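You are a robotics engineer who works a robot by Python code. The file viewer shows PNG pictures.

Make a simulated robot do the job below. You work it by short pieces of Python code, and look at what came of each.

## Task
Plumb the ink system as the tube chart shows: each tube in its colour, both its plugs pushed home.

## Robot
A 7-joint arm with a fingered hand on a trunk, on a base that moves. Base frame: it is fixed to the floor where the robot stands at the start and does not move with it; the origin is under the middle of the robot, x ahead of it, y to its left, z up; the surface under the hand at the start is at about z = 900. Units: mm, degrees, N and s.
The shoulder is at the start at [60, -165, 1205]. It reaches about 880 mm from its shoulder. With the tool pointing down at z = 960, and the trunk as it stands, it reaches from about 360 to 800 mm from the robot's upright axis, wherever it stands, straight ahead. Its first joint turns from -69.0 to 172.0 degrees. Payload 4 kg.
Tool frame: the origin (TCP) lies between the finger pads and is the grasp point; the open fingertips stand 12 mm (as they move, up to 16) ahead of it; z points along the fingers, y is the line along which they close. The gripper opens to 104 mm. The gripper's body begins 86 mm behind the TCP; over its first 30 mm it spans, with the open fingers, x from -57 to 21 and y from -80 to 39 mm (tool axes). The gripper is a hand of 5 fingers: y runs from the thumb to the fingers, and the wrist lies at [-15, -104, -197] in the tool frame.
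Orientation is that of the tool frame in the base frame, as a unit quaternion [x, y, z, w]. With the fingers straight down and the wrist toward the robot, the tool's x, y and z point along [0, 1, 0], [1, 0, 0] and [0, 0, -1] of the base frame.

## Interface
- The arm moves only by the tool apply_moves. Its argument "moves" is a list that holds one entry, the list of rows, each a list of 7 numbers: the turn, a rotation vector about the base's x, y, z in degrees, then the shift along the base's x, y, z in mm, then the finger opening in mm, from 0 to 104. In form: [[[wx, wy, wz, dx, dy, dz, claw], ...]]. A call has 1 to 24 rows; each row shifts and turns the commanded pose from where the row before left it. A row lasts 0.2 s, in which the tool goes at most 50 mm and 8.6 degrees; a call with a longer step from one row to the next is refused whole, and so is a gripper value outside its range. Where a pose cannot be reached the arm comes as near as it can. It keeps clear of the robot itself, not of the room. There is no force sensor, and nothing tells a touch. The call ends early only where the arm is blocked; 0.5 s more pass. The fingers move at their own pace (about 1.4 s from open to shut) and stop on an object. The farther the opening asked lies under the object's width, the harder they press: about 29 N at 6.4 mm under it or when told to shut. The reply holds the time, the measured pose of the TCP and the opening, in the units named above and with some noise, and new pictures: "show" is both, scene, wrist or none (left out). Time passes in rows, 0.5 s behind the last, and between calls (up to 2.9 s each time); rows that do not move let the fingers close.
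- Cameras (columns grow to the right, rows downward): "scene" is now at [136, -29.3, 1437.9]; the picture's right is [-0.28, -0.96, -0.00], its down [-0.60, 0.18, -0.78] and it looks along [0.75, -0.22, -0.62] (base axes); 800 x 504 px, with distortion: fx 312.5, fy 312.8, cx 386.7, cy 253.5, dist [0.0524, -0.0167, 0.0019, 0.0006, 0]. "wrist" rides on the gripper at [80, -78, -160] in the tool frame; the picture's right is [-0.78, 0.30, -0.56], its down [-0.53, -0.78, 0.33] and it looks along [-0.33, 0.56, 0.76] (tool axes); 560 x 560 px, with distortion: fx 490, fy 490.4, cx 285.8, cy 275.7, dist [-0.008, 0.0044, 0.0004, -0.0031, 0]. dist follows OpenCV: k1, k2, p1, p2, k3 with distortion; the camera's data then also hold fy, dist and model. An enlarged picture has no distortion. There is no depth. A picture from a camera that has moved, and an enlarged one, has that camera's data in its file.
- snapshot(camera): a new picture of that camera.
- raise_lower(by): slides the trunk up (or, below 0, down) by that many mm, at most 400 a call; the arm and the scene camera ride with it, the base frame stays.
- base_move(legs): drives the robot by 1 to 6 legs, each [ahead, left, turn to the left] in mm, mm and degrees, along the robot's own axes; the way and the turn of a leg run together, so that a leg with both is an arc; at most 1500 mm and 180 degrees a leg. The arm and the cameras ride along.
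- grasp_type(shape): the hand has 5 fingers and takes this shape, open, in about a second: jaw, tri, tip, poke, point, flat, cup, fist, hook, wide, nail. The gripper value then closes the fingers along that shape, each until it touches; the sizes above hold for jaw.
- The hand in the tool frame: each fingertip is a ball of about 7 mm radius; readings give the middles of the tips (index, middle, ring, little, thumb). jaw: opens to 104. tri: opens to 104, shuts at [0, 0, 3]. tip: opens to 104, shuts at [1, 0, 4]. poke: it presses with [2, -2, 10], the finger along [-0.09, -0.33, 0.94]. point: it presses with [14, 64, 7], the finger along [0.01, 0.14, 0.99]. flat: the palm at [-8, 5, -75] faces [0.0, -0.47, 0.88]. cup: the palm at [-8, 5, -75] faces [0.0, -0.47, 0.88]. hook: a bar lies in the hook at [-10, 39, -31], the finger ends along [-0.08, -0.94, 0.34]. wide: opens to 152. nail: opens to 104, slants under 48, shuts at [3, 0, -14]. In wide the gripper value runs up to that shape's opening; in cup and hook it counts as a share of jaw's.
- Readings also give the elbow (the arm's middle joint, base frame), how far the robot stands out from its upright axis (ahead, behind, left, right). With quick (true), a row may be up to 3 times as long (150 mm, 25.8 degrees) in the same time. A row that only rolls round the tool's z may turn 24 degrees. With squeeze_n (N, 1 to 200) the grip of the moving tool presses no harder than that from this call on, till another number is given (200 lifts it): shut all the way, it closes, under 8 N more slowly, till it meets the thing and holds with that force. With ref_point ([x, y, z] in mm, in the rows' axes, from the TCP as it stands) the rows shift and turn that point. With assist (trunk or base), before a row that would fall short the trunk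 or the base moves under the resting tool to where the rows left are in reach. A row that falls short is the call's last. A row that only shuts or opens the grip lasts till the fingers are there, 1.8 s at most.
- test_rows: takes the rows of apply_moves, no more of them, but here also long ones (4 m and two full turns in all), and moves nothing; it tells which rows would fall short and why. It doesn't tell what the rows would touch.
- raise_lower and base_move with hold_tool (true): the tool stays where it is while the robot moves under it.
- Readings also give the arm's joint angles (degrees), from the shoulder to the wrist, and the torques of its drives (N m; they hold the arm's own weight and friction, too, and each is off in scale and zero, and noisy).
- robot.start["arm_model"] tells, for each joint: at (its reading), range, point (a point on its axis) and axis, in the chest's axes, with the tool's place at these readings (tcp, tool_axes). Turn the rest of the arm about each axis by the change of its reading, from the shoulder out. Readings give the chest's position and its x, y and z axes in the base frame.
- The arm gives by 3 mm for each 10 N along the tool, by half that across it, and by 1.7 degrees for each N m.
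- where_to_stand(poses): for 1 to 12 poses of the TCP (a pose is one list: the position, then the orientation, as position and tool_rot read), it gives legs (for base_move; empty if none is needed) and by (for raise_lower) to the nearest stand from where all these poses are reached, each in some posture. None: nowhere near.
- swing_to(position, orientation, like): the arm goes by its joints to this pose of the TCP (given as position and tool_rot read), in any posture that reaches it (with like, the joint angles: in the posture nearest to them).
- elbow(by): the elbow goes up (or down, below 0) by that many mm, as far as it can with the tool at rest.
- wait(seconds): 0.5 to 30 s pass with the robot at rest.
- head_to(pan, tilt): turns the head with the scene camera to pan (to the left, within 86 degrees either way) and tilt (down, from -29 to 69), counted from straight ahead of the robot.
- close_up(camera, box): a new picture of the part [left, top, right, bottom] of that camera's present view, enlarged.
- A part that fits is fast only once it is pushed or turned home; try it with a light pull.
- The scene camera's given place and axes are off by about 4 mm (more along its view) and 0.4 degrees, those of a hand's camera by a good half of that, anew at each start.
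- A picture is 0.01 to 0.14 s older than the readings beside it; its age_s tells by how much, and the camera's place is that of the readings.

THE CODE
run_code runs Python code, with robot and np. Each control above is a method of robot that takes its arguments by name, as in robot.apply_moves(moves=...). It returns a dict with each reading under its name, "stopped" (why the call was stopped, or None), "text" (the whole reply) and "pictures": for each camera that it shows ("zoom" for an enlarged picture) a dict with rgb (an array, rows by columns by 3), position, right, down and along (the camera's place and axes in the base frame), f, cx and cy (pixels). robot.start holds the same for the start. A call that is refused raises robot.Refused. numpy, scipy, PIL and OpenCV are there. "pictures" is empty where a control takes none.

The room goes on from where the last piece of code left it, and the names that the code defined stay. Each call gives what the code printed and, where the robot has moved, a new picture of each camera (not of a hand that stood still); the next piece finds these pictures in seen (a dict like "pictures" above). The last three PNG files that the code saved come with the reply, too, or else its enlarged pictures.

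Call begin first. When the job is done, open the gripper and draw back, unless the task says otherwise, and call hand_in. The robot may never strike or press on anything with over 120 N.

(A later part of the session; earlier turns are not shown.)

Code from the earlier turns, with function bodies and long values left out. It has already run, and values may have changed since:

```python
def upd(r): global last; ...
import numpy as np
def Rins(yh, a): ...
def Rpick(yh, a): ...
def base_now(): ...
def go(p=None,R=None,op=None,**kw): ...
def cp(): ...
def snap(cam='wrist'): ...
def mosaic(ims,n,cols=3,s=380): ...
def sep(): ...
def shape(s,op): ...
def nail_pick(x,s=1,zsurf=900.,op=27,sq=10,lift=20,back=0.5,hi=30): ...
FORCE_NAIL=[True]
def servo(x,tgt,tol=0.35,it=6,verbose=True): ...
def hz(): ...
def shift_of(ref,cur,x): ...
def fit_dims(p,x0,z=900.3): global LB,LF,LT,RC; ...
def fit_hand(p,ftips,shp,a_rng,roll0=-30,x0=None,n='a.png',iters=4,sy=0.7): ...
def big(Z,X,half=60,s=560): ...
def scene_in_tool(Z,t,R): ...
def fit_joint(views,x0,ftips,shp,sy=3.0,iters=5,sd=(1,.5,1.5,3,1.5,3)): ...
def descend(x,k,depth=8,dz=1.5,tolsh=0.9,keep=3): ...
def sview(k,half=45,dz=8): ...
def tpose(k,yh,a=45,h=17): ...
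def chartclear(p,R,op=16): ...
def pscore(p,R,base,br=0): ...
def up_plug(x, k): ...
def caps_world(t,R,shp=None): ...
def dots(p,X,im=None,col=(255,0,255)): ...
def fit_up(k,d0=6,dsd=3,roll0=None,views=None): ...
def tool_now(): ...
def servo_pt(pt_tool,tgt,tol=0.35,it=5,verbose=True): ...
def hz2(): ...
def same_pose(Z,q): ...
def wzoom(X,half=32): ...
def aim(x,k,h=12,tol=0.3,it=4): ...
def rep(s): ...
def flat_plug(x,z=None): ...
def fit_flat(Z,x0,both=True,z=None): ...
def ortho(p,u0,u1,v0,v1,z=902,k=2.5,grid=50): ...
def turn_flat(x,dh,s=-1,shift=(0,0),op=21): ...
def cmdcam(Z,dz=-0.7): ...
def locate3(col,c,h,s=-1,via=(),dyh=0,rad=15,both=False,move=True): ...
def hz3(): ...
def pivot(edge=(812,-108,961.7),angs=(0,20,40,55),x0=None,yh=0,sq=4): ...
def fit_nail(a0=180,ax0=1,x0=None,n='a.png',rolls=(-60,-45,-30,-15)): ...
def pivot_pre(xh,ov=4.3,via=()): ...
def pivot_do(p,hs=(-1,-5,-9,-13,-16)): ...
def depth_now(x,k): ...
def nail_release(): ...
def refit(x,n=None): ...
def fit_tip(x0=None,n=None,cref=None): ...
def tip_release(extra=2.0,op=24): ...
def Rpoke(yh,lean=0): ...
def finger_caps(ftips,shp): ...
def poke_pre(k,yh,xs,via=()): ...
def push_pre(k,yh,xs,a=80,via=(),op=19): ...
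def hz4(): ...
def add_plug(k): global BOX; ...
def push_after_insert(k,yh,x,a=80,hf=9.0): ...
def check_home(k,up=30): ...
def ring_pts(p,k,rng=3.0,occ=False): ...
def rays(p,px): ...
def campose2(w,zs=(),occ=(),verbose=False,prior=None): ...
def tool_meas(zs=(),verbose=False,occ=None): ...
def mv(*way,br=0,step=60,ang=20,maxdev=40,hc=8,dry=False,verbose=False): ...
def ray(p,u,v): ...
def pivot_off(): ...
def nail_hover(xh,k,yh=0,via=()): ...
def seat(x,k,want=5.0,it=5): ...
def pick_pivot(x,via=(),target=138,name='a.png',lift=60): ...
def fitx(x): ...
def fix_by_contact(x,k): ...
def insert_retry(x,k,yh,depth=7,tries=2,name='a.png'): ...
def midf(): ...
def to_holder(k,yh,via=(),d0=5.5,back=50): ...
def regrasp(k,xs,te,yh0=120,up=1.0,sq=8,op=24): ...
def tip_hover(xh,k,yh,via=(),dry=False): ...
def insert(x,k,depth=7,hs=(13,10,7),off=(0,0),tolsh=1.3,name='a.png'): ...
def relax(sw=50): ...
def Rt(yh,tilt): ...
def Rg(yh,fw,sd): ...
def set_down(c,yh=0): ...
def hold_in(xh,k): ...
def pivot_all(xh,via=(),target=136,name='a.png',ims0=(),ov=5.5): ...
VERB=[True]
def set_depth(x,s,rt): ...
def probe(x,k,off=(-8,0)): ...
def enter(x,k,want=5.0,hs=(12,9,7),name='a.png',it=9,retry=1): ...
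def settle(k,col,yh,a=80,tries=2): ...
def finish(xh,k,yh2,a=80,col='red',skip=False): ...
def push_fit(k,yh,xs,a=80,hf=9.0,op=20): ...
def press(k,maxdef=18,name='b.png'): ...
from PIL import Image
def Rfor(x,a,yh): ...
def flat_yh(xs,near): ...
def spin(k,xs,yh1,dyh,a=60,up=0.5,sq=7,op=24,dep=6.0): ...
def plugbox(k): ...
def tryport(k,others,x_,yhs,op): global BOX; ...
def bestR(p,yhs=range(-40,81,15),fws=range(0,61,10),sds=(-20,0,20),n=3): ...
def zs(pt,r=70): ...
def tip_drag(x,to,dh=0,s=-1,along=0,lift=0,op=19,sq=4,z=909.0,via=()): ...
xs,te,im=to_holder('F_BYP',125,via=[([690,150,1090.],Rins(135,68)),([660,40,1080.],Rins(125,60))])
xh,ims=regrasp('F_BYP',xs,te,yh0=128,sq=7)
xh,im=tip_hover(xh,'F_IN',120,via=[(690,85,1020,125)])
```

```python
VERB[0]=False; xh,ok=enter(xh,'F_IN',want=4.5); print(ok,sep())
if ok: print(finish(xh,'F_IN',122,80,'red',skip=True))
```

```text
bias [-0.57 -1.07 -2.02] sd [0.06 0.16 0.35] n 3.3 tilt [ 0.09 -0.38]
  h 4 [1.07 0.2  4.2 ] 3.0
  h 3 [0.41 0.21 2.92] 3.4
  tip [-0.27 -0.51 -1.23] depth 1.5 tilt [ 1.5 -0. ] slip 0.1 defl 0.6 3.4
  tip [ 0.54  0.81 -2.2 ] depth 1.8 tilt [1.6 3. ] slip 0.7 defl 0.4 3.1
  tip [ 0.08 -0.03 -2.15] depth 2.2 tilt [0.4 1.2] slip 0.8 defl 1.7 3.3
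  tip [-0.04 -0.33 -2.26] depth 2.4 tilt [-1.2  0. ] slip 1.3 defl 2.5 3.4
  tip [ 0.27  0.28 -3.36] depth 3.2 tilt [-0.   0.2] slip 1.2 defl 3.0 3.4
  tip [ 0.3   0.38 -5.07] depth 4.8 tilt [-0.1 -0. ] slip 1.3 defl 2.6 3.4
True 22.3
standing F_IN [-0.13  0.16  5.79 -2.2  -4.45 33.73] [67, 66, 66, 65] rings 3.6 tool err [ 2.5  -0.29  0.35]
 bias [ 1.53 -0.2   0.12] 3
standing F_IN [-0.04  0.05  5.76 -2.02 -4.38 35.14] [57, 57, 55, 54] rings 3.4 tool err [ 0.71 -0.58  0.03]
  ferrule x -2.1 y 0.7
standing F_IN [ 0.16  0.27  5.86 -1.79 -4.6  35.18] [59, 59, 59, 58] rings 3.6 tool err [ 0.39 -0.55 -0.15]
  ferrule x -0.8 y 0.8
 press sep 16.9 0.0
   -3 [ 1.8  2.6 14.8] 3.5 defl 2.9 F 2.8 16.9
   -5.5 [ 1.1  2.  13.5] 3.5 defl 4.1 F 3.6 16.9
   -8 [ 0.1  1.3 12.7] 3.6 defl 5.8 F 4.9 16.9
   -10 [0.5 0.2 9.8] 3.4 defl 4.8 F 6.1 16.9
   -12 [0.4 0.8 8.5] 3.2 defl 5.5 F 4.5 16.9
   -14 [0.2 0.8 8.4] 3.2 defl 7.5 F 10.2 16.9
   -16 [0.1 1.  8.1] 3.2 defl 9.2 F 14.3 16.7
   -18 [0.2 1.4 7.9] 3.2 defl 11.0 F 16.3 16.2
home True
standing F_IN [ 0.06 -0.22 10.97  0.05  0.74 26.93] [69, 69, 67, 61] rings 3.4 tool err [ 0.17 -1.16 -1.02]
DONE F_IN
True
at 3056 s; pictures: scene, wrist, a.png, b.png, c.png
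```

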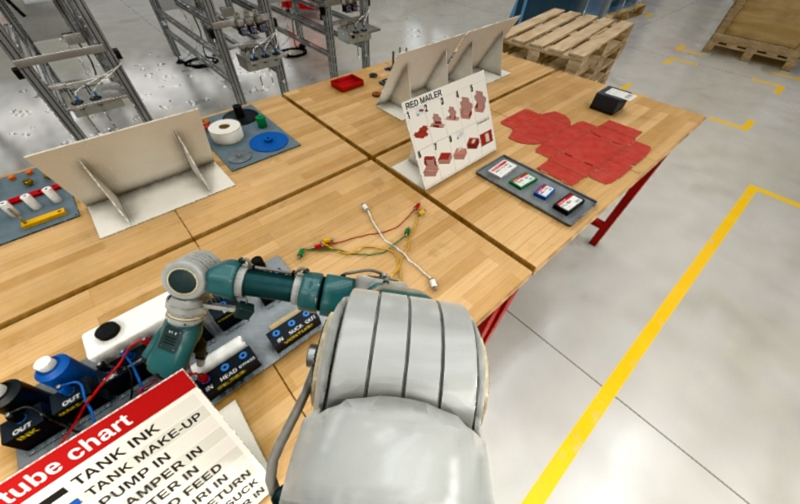

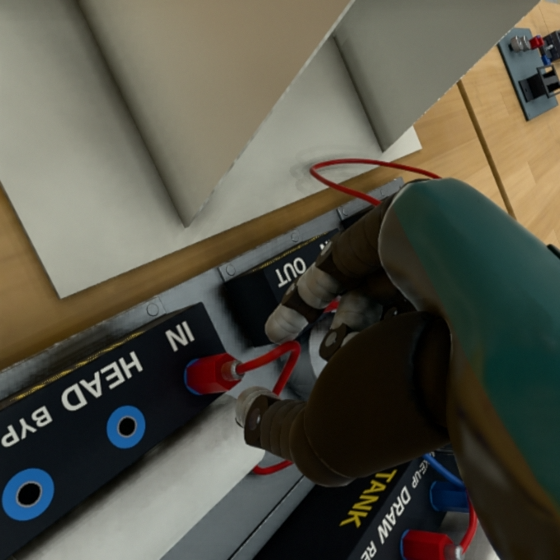

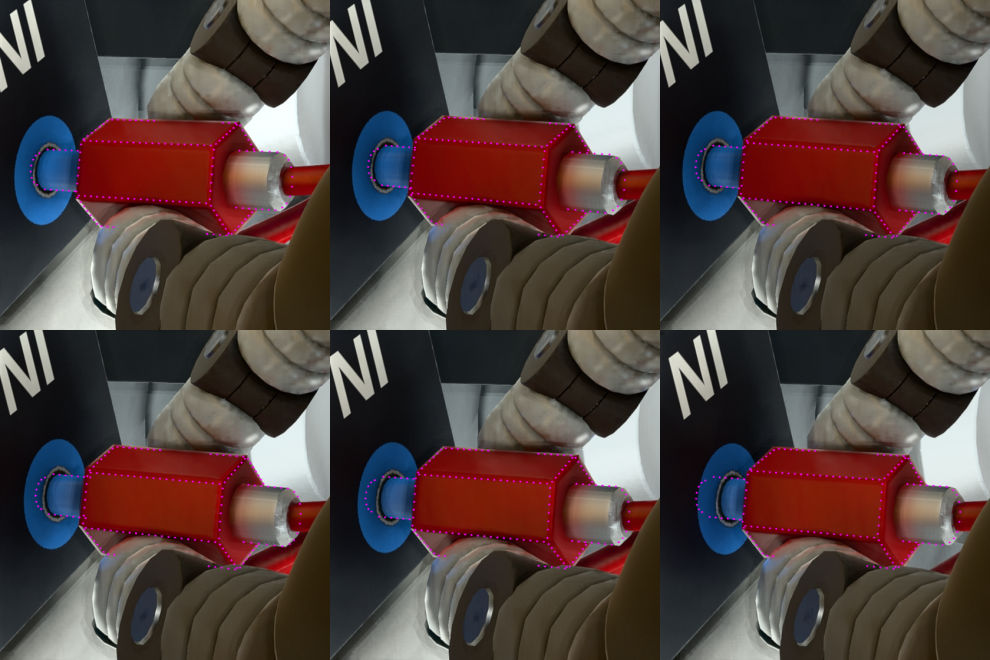

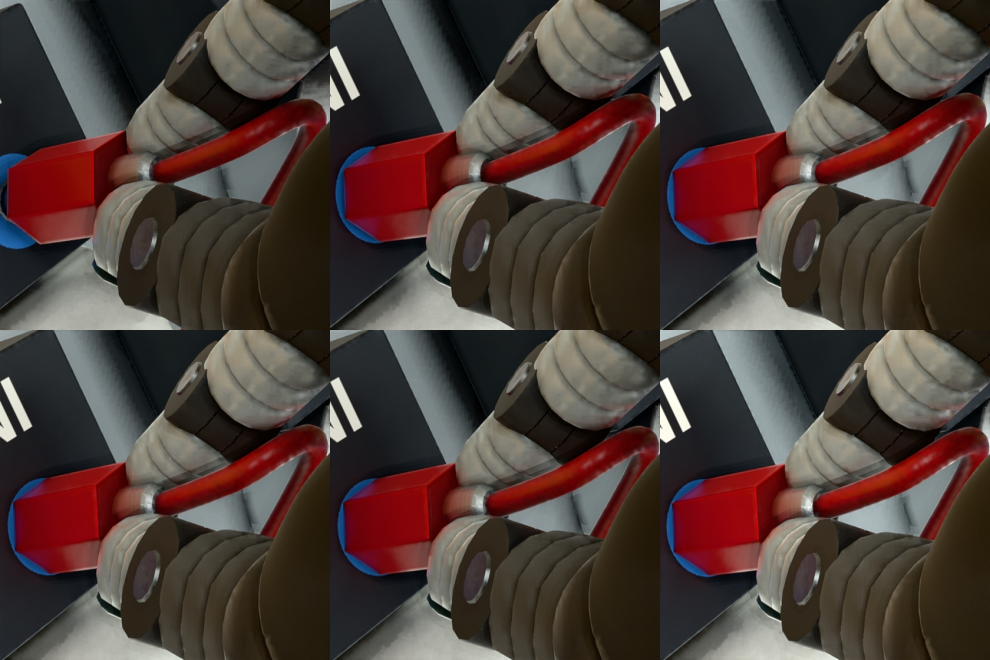

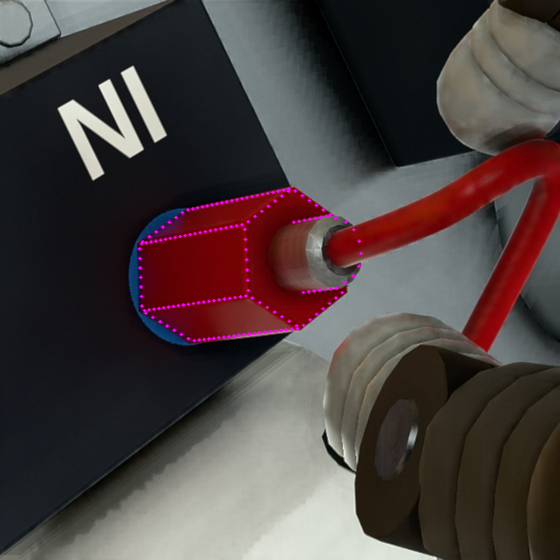

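```python
go(cp()+[0,0,55],step=10)
mv(([700,80,1110.],Rins(110,70)),([700,-130,1130.],Rpick(40,0)),([730,-400,1150.],Rpick(0,0))); w1=snap()
mv(([600,-480,1150.],Rpick(0,0))); w2=snap()
Image.fromarray(ortho(w1,680,980,-520,-130,k=2.4)).save('a.png'); Image.fromarray(ortho(w2,500,820,-560,-170,k=2.4)).save('b.png')
```

```text
plan n 11 cost 38 dev 1 clear 51 minjm 23 qend [-42.  38.  86.  93.  59. -80. -13.]
plan n 3 cost 8 dev 1 clear 241 minjm 24 qend [-42.  26. 104.  93.  63. -90. -31.]
at 3073 s; pictures: scene, wrist, a.png, b.png
```

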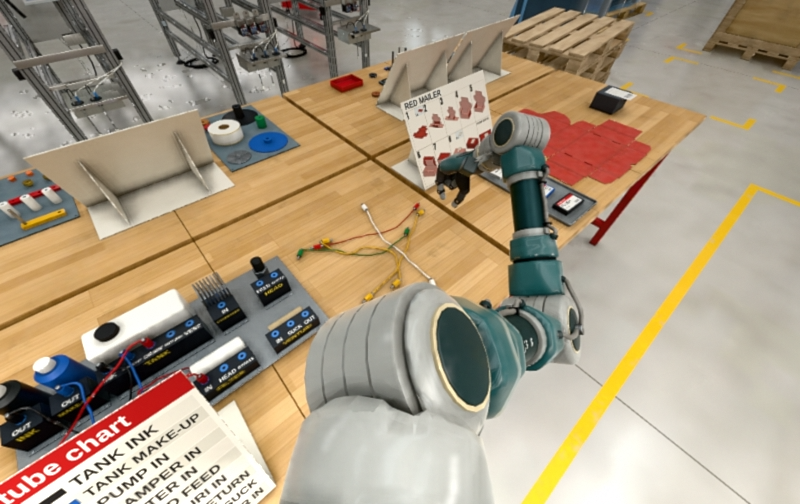

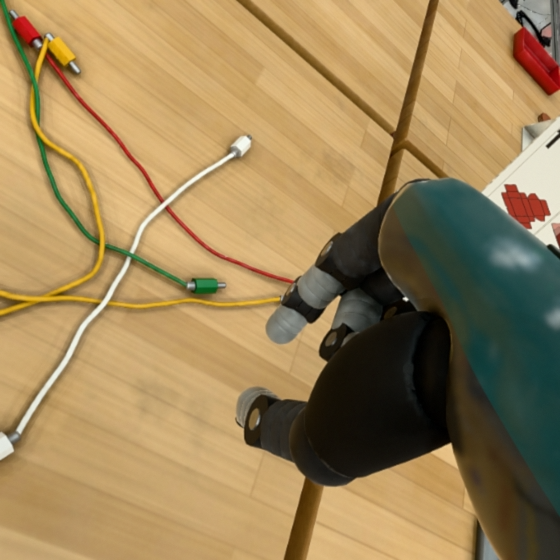

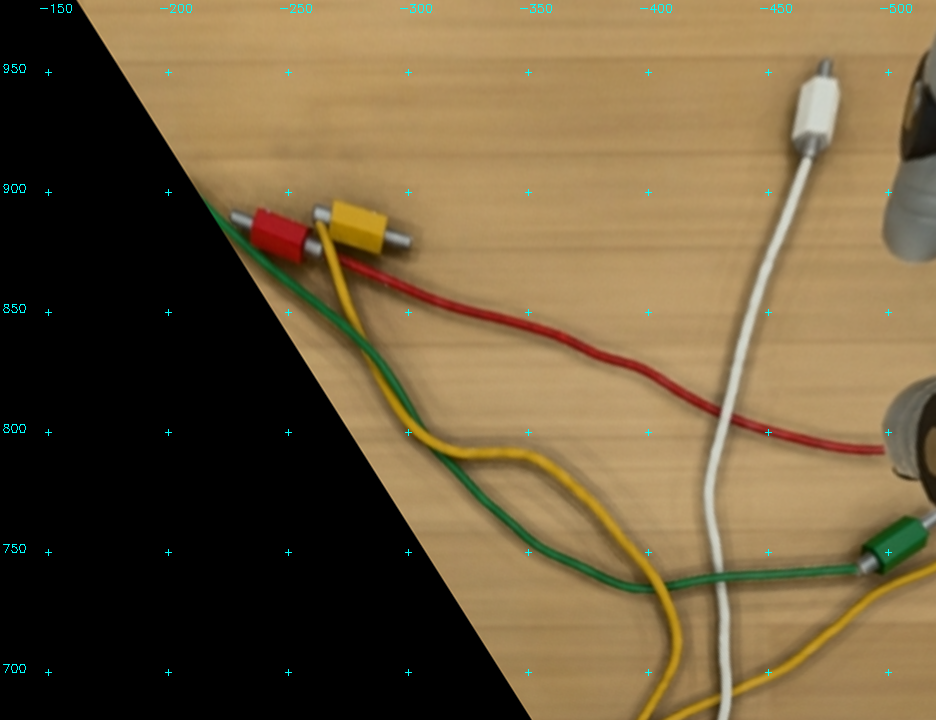

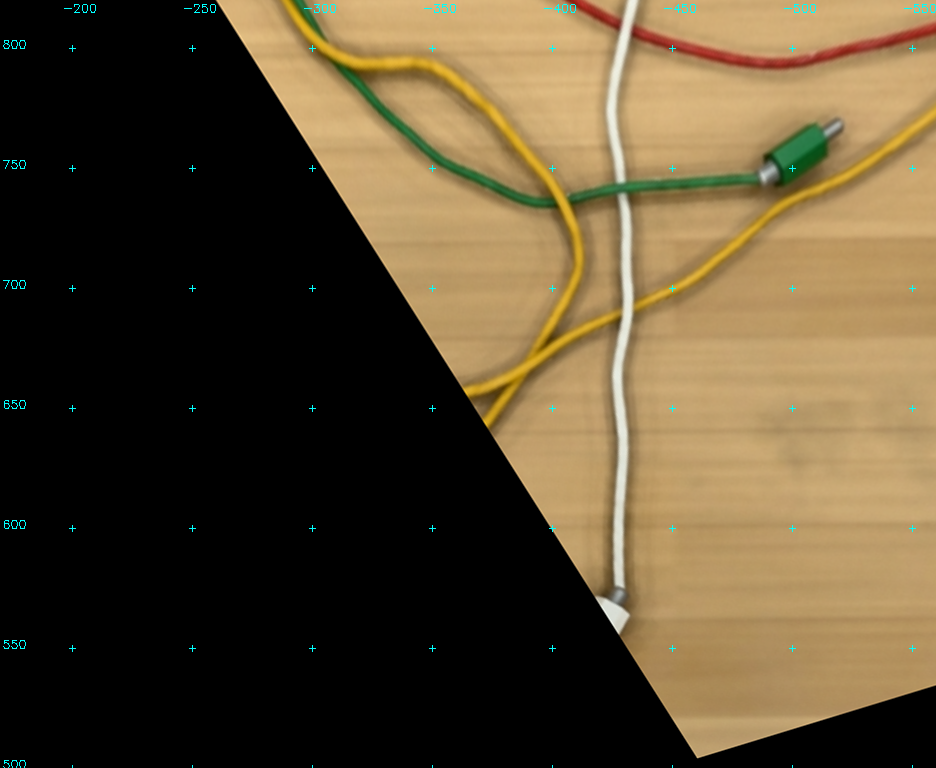

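```python
shape('nail',25); FORCE_NAIL[0]=True; VERB[0]=True
mv(([520,-430,1060.],Rpick(30,0))); w=snap(); Image.fromarray(ortho(w,480,680,-500,-280,k=3.5,z=906)).save('a.png')
```

```text
plan n 3 cost 13 dev 1 clear 168 minjm 22 qend [-44.  14.  98.  92.  79. -92. -65.]
at 3080 s; pictures: scene, wrist, a.png
```

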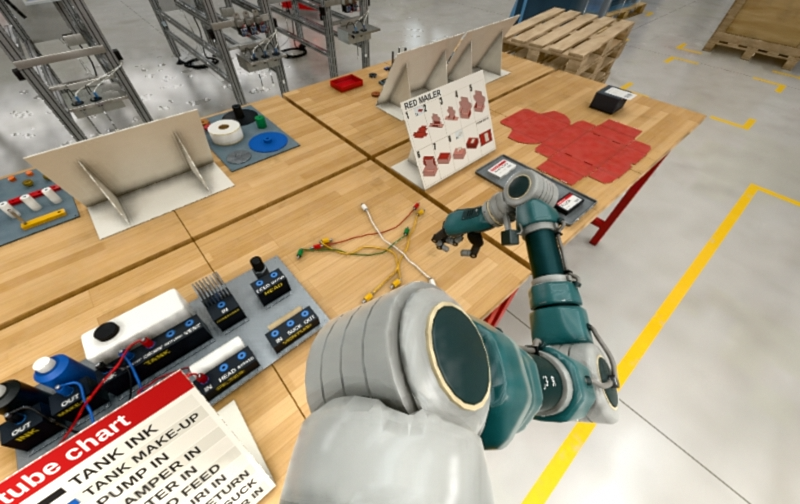

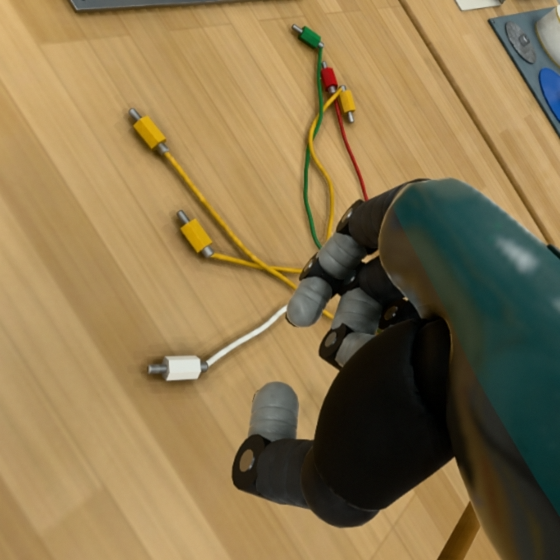

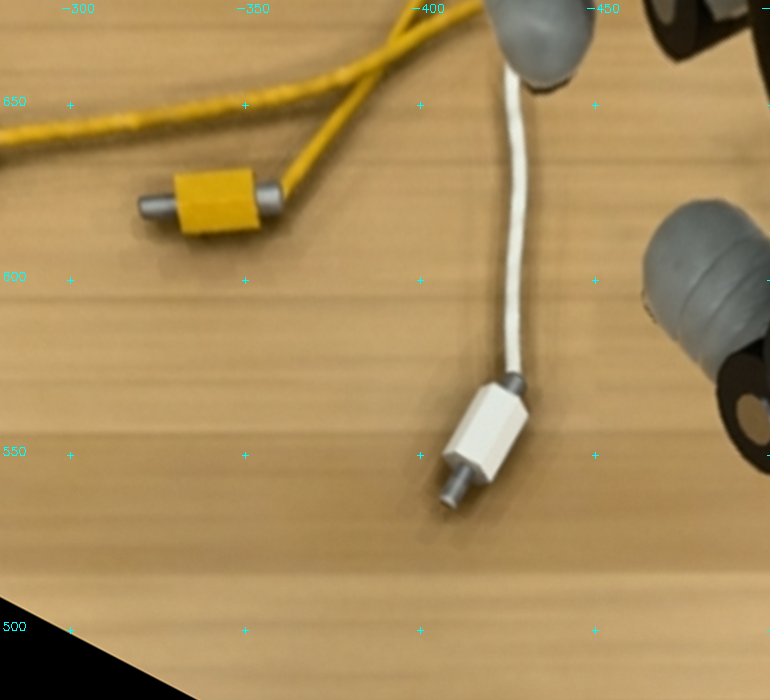

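```python
print(pscore([556,-418,892],Rpick(60,0),base_now()))
x,im=locate3('white',(556,-418),151,s=1,both=True); print(x); Image.fromarray(im).save('a.png')
```

```text
23.9748019698159
plan n 2 cost 22 dev 2 clear 87 minjm 21 qend [-44.  29.  80.  67.  85. -92. -97.]
flat [ 553.44 -418.27  150.75] [104, 79]
flat [ 554.77 -416.98  150.51] [105]
flat [ 555.19 -418.55  150.7 ] [105]
[ 554.46 -417.93  150.66]
at 3085 s; pictures: scene, wrist, a.png
```

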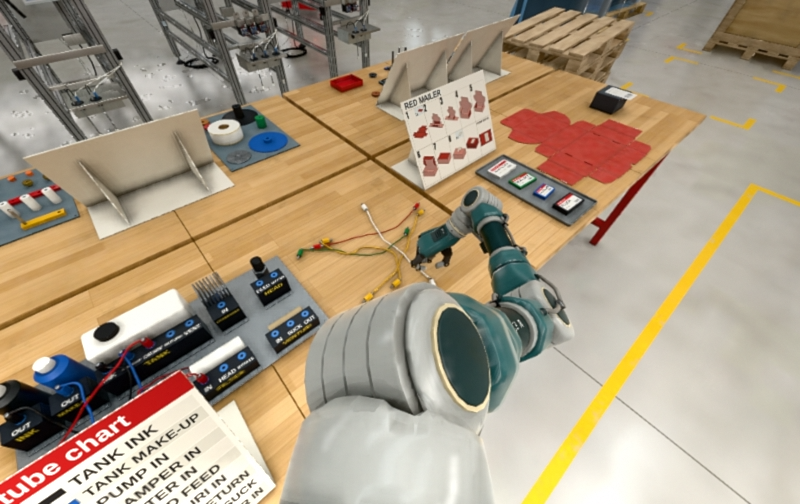

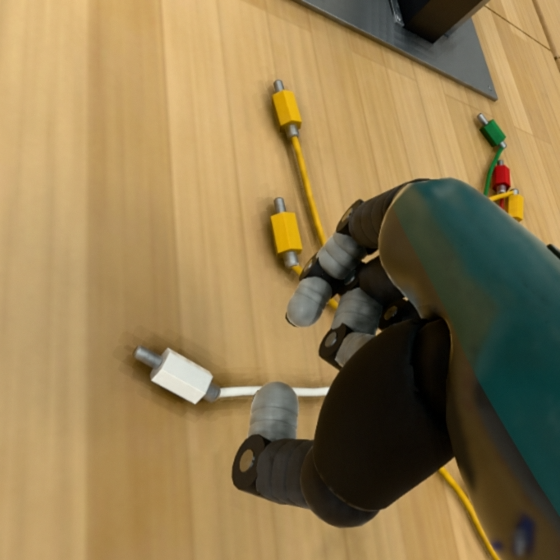

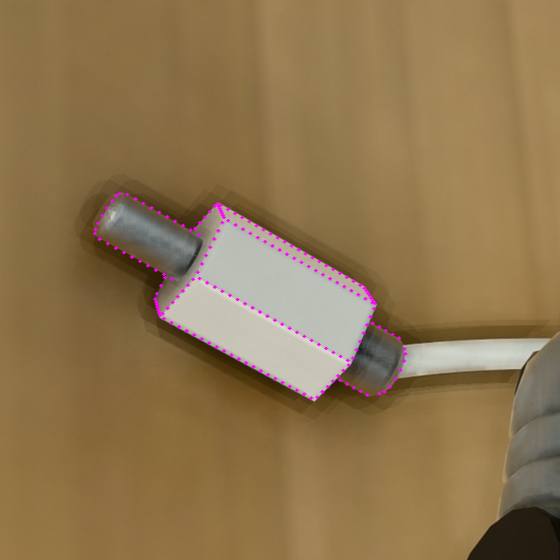

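```python
ok=nail_pick(x,s=1,back=0.5,lift=40,sq=8,op=25); assert ok
mv(([600,-480,1020.],Rg(30,0,0)),([690,-555,1140.],Rg(5,15,0))); print(sep()); a=zs([770,-450,950],220); Image.fromarray(a).save('a.png')
```

```text
nail F 3.0 sep 26.4 -> 24.5 [[3.4, 11.2, -13.4], [1.7, -13.3, -15.6]]
plan n 5 cost 18 dev 1 clear 50 minjm 24 qend [-40.  40. 106.  62.  73. -76. -54.]
24.5
at 3099 s; pictures: scene, wrist, a.png
```

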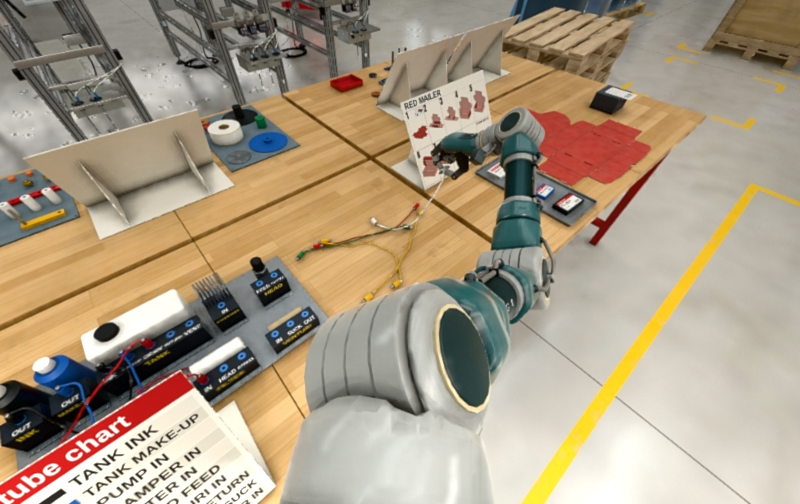

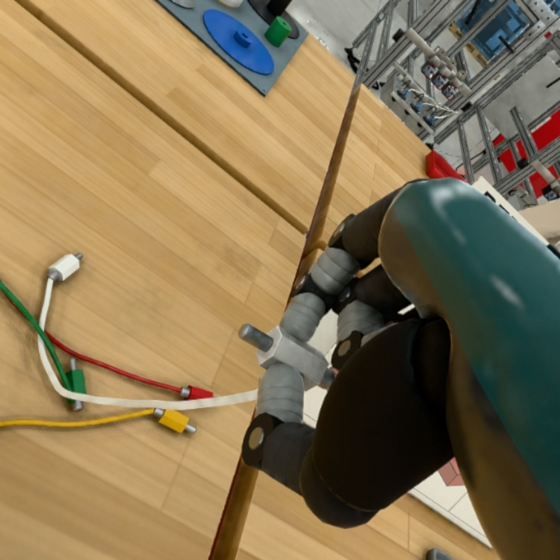

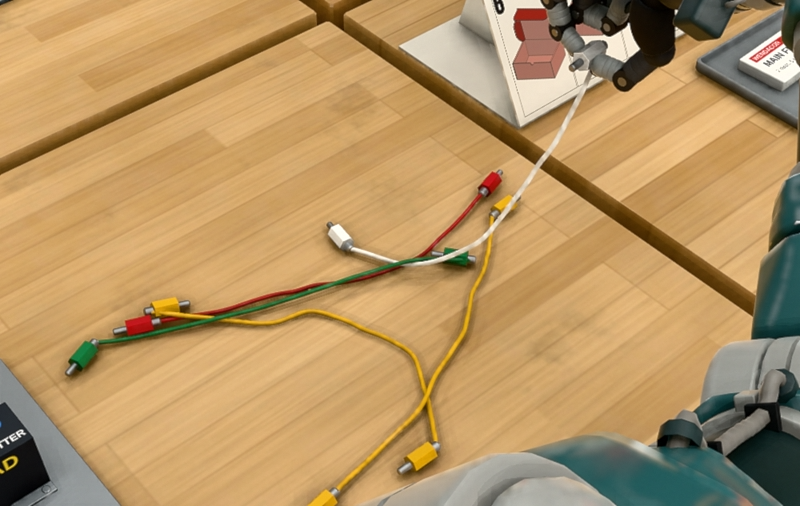

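```python
mv(([750,-590,1220.],Rg(0,30,0))); a=zs([790,-500,930],110); mv(([760,-580,1320.],Rg(-5,35,0))); b_=zs([790,-500,930],110); Image.fromarray(np.vstack([a,b_])).save('a.png'); print(sep())
```

```text
plan n 2 cost 6 dev 1 clear 126 minjm 26 qend [-39.  49. 114.  52.  76. -69. -58.]
plan n 2 cost 7 dev 1 clear 143 minjm 23 qend [-43.  50. 117.  64.  73. -67. -42.]
25.1
at 3104 s; pictures: scene, wrist, a.png
```

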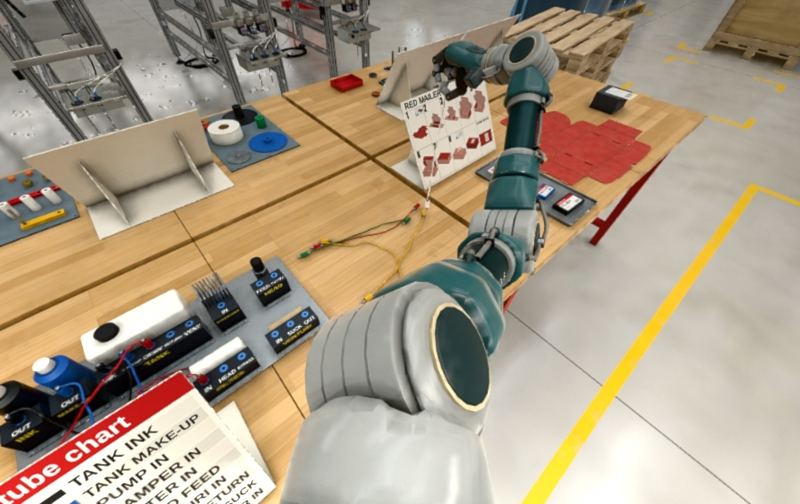

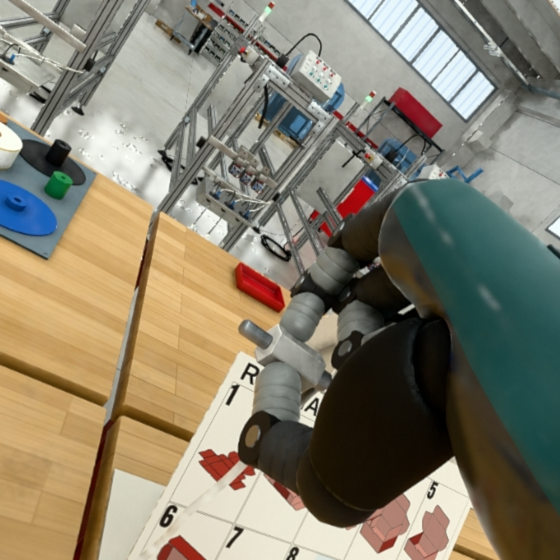

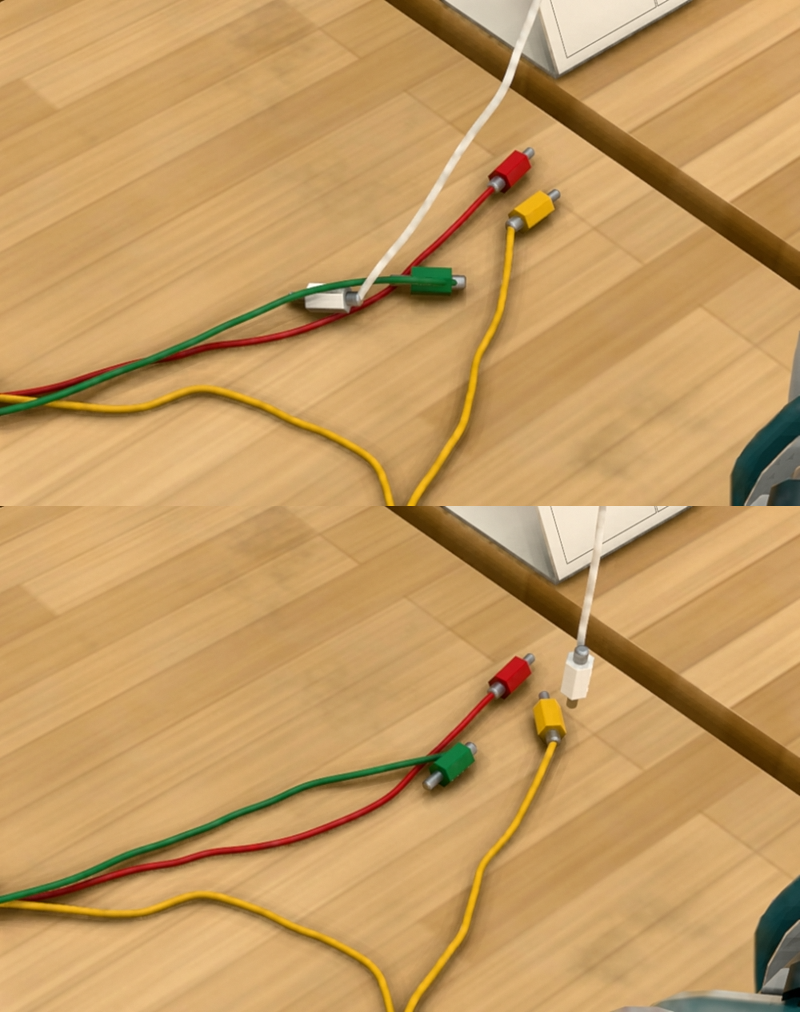

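```python
mv(([650,-540,1325.],Rg(-5,35,0)),([550,-430,1325.],Rg(10,45,0)),([525,-280,1320.],Rg(30,55,0)),step=45)
upd(robot.wait(seconds=1.5))
mv(([535,-250,1270.],Rg(35,50,0)),([560,-160,1190.],Rg(45,35,0)),([590,-70,1060.],Rpick(25,0)),step=45); print(sep())
set_down([580,-20],yh=-15); a=snap()['rgb']
mv(([590,-50,1020.],Rpick(10,0)),([520,-160,1080.],Rpick(60,0))); w=snap(); Image.fromarray(ortho(w,420,720,-320,100,k=2.0)).save('a.png')
```

```text
plan n 11 cost 41 dev 1 clear 197 minjm 22 qend [-24.   9. 125. 122. 118. -91. -40.]
plan n 9 cost 351 dev 8 clear 135 minjm 1 qend [-36.  10.  47. 141.  37. -79.  -2.]
23.799999999999997
plan n 3 cost 133 dev 2 clear 19 minjm 4 qend [-34.  12.  11. 130. -15. -78.  59.]
plan n 5 cost 264 dev 4 clear 20 minjm 4 qend [-53.   9.  69. 133.  83. -82. -51.]
at 3151 s; pictures: scene, wrist, a.png
```

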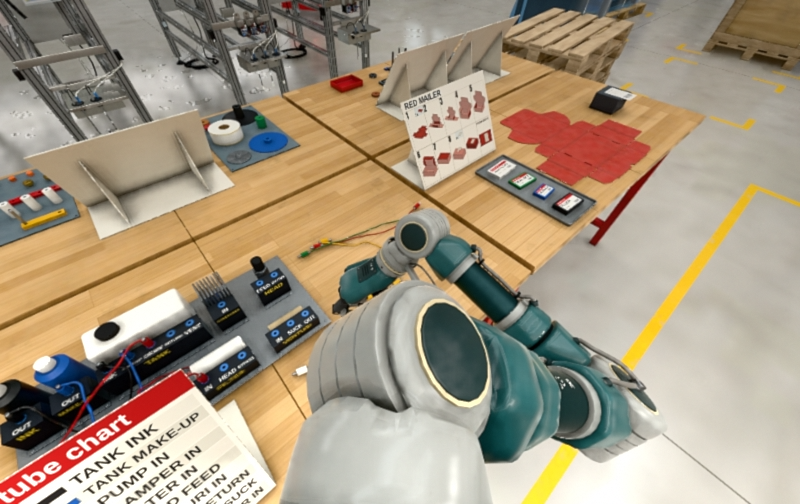

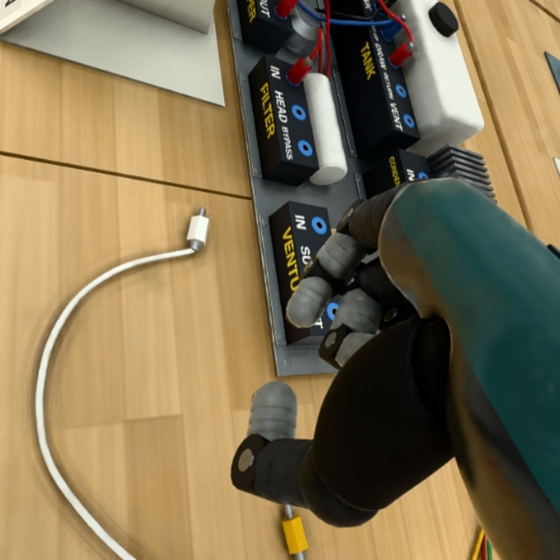

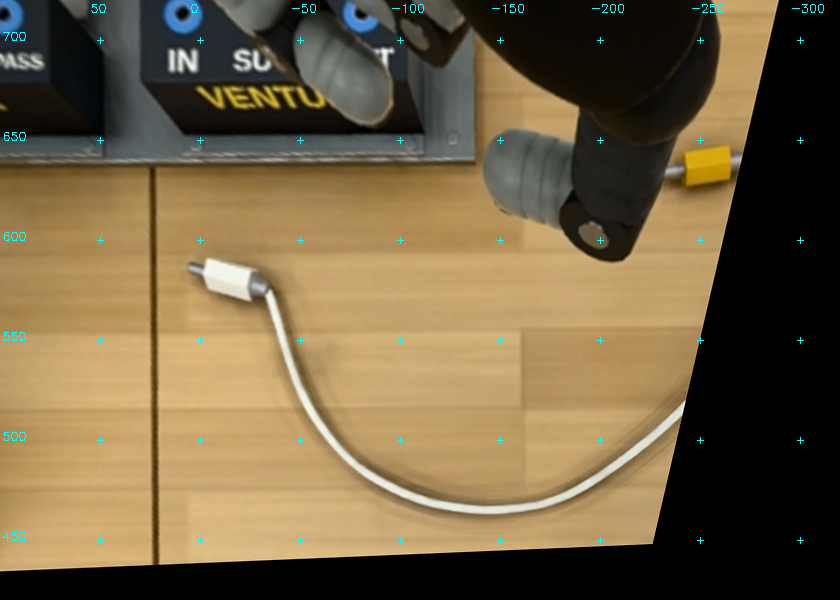

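```python
x,im=locate3('white',(578,-16),75,via=[([570,-70,1040.],Rpick(115,0))],both=True); print(x); Image.fromarray(im).save('b.png')
xh=pick_pivot(x,via=[([610,10,1030.],Rpick(120,0)),([680,10,1060.],Rpick(70,0)),([770,-60,1060.],Rpick(25,0))],target=137); print(xh,sep())
```

```text
plan n 6 cost 61 dev 4 clear 56 minjm 15 qend [  -9.   59.   -7.  103.   91.  -93. -108.]
flat [577.98 -20.12  74.25] [105, 83]
flat [579.07 -20.77  74.28] [105]
flat [579.16 -20.33  74.18] [105]
[578.74 -20.41  74.24]
nail F 0.9 sep 26.5 -> 25.5 [[3.3, 11.4, -13.4], [3.1, -14.1, -14.6]]
nail fit [  0.55   0.1  -10.52 181.76   0.01 -44.1 ] [(54, 182), (53, 182), (50, 182), (50, 182), (49, 182), (32, 182)] lat -3.9 ax 2.1 sep 25.5
plan n 11 cost 51 dev 2 clear 28 minjm 27 qend [-17.  36.  34.  99.  26. -67.  23.]
nail fit [  1.28   0.16 -10.97 182.71  -1.32 -45.46] [(64, 183), (64, 183), (64, 183), (61, 183), (43, 185), (40, 185)] lat -3.4 ax 1.4 sep 24.6
 bias [-1.13  0.18 -0.14] 3 L 17.6 D 12.1 h0 4.6
nail fit [  1.     0.15 -13.02 141.48   0.67 -36.4 ] [(52, 141), (52, 141), (51, 141), (49, 141), (44, 141), (42, 140)] lat 0.1 ax 2.2 sep 24.8
nail fit [  1.06   0.2  -11.49 130.29   0.51 -31.93] [(25, 130), (22, 130), (20, 130), (20, 130), (19, 130), (17, 129)] lat -0.5 ax 3.3 sep 25.1
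nail fit [  0.97   0.11 -11.52 137.25  -0.52 -31.13] [(46, 137), (46, 137), (45, 137), (45, 137), (38, 137), (32, 139)] lat -0.8 ax 3.2 sep 25.1
[  0.97   0.11 -11.52 137.25  -0.52 -31.13] 25.1
at 3192 s; pictures: scene, wrist, b.png, a.png
```

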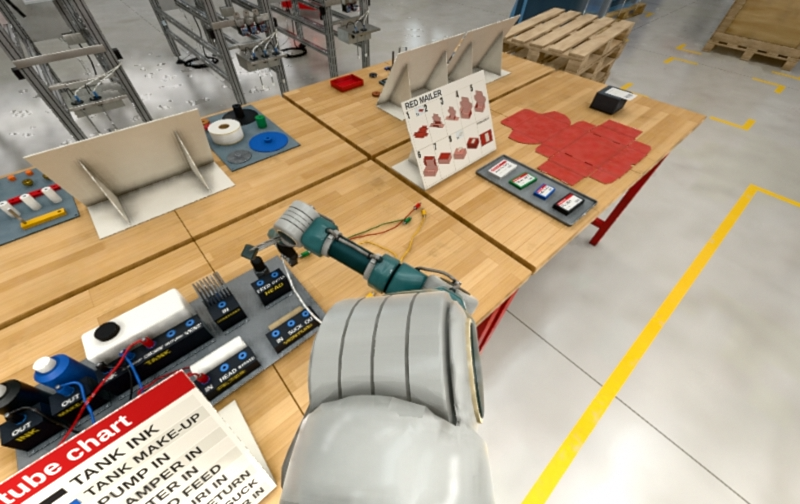

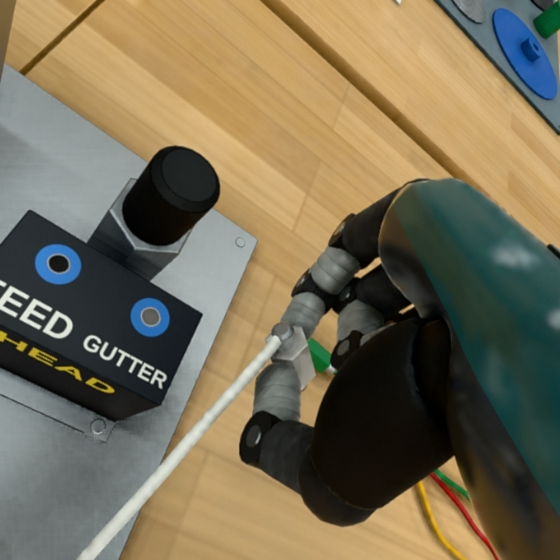

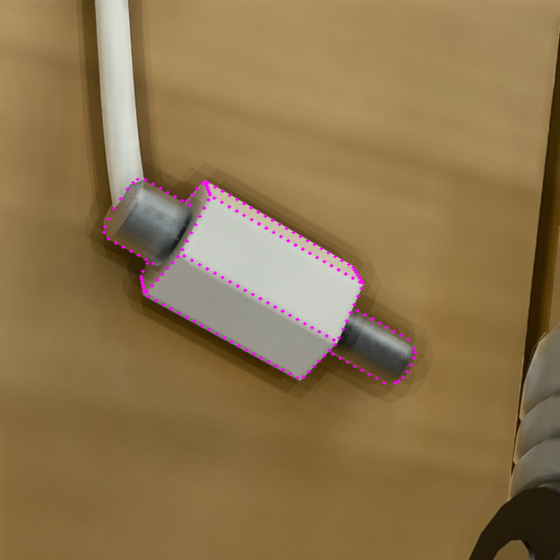

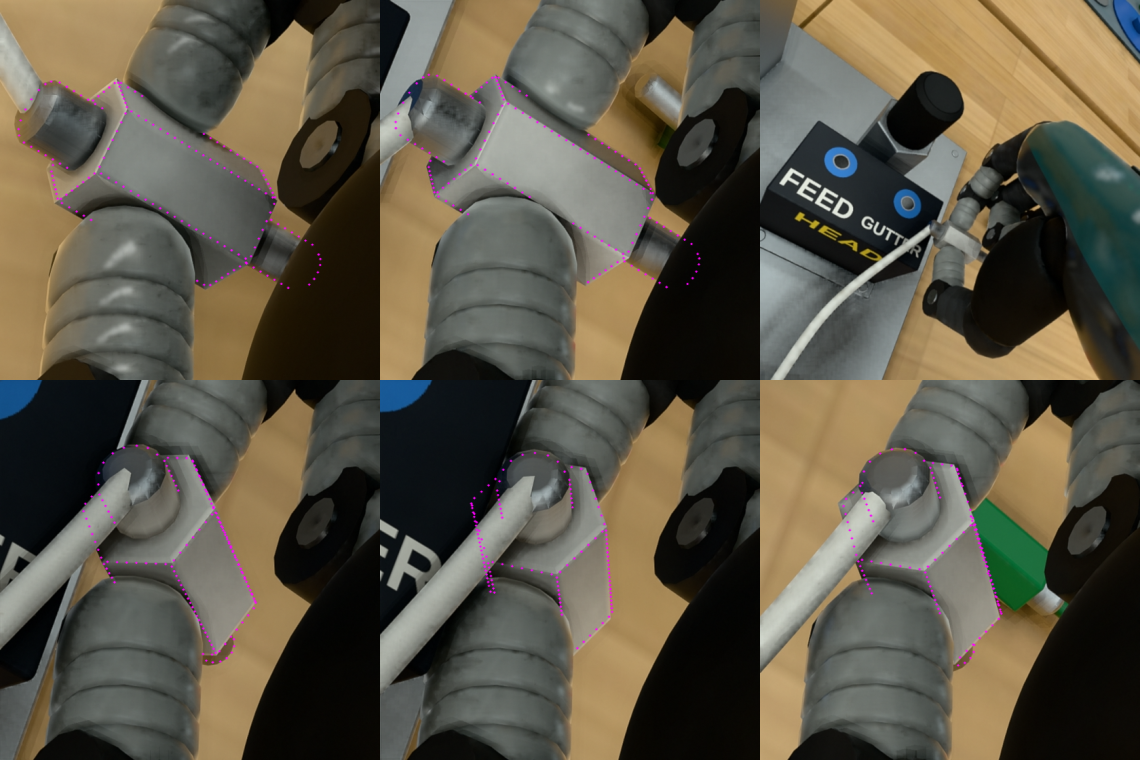

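```python
xh,im=nail_hover(xh,'F_BYP',via=[([750,-80,1030.],Rpick(0,0))]); Image.fromarray(im).save('b.png')
```

```text
score 30 clear 6.0
plan n 6 cost 22 dev 3 clear 34 minjm 27 qend [-27.  16.  26. 113.  49. -39.  33.]
nail fit [  0.99   0.1  -11.37 138.09  -1.   -31.  ] [(42, 138), (41, 138), (41, 138), (40, 138)] lat -1.0 ax 3.3 sep 25.1
at 3200 s; pictures: scene, wrist, b.png
```

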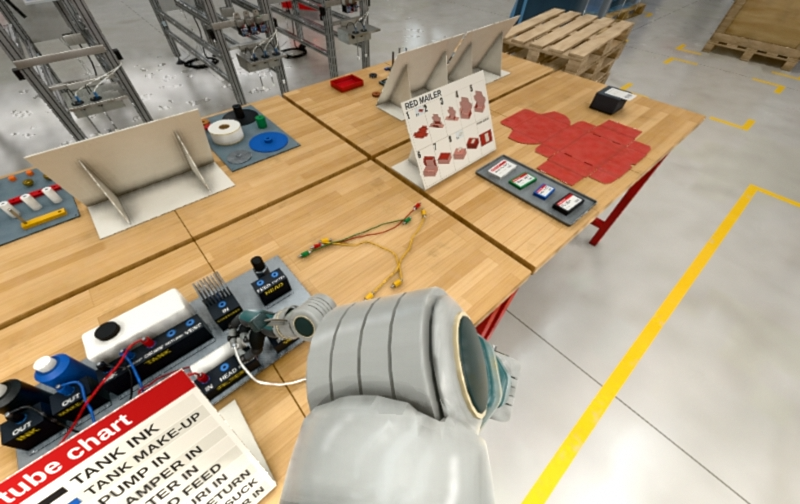

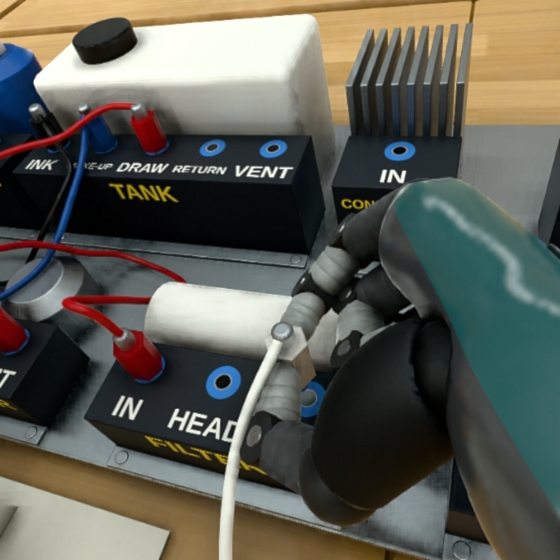

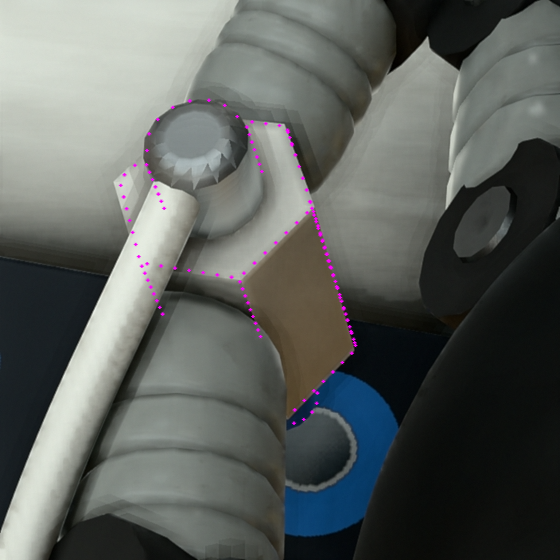

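```python
VERB[0]=False; xh,ok=enter(xh,'F_BYP'); print(ok)
if ok:
    nail_release()
    mv(([640,-40,1060.],Rpick(15,0)),([540,-220,1080.],Rpick(40,0))); w=snap(); Image.fromarray(ortho(w,420,760,-340,100,k=2.0)).save('c.png')
```

```text
bias [-1.71 -0.63 -0.7 ] sd [0.39 0.25 0.42] n 6.6 tilt [-0.4   0.23]
  h 4 [-0.08  0.39  3.78] 6.5
  tip [-0.15 -0.8  -0.66] depth 1.3 tilt [-2.1 -3.3] slip 0.2 defl 1.0 6.5
  tip [-0.24 -1.04 -1.75] depth 2.6 tilt [-2.4 -3.8] slip 0.3 defl 1.2 6.4
  tip [-0.51 -1.18 -2.42] depth 3.7 tilt [-2.4 -2.3] slip -0.1 defl 1.5 6.2
  tip [-0.03 -1.15 -2.7 ] depth 3.6 tilt [-0.5  1.1] slip 0.5 defl 2.0 5.9
  tip [-0.03 -1.04 -2.84] depth 3.6 tilt [-1.1 -0.1] slip 0.6 defl 3.2 6.1
  tip [ 0.16 -0.67 -4.64] depth 4.9 tilt [-0.7 -0.6] slip 0.7 defl 2.7 6.0
  tip [ 0.17 -0.65 -4.68] depth 4.9 tilt [-0.6 -0.6] slip 0.8 defl 3.9 6.0
  tip [ 0.16 -0.65 -5.06] depth 5.3 tilt [-0.2 -0.4] slip 1.1 defl 4.6 5.8
True
plan n 7 cost 208 dev 3 clear 64 minjm 6 qend [-49.   6.  77. 128.  77. -81. -42.]
at 3220 s; pictures: scene, wrist, a.png, c.png
```

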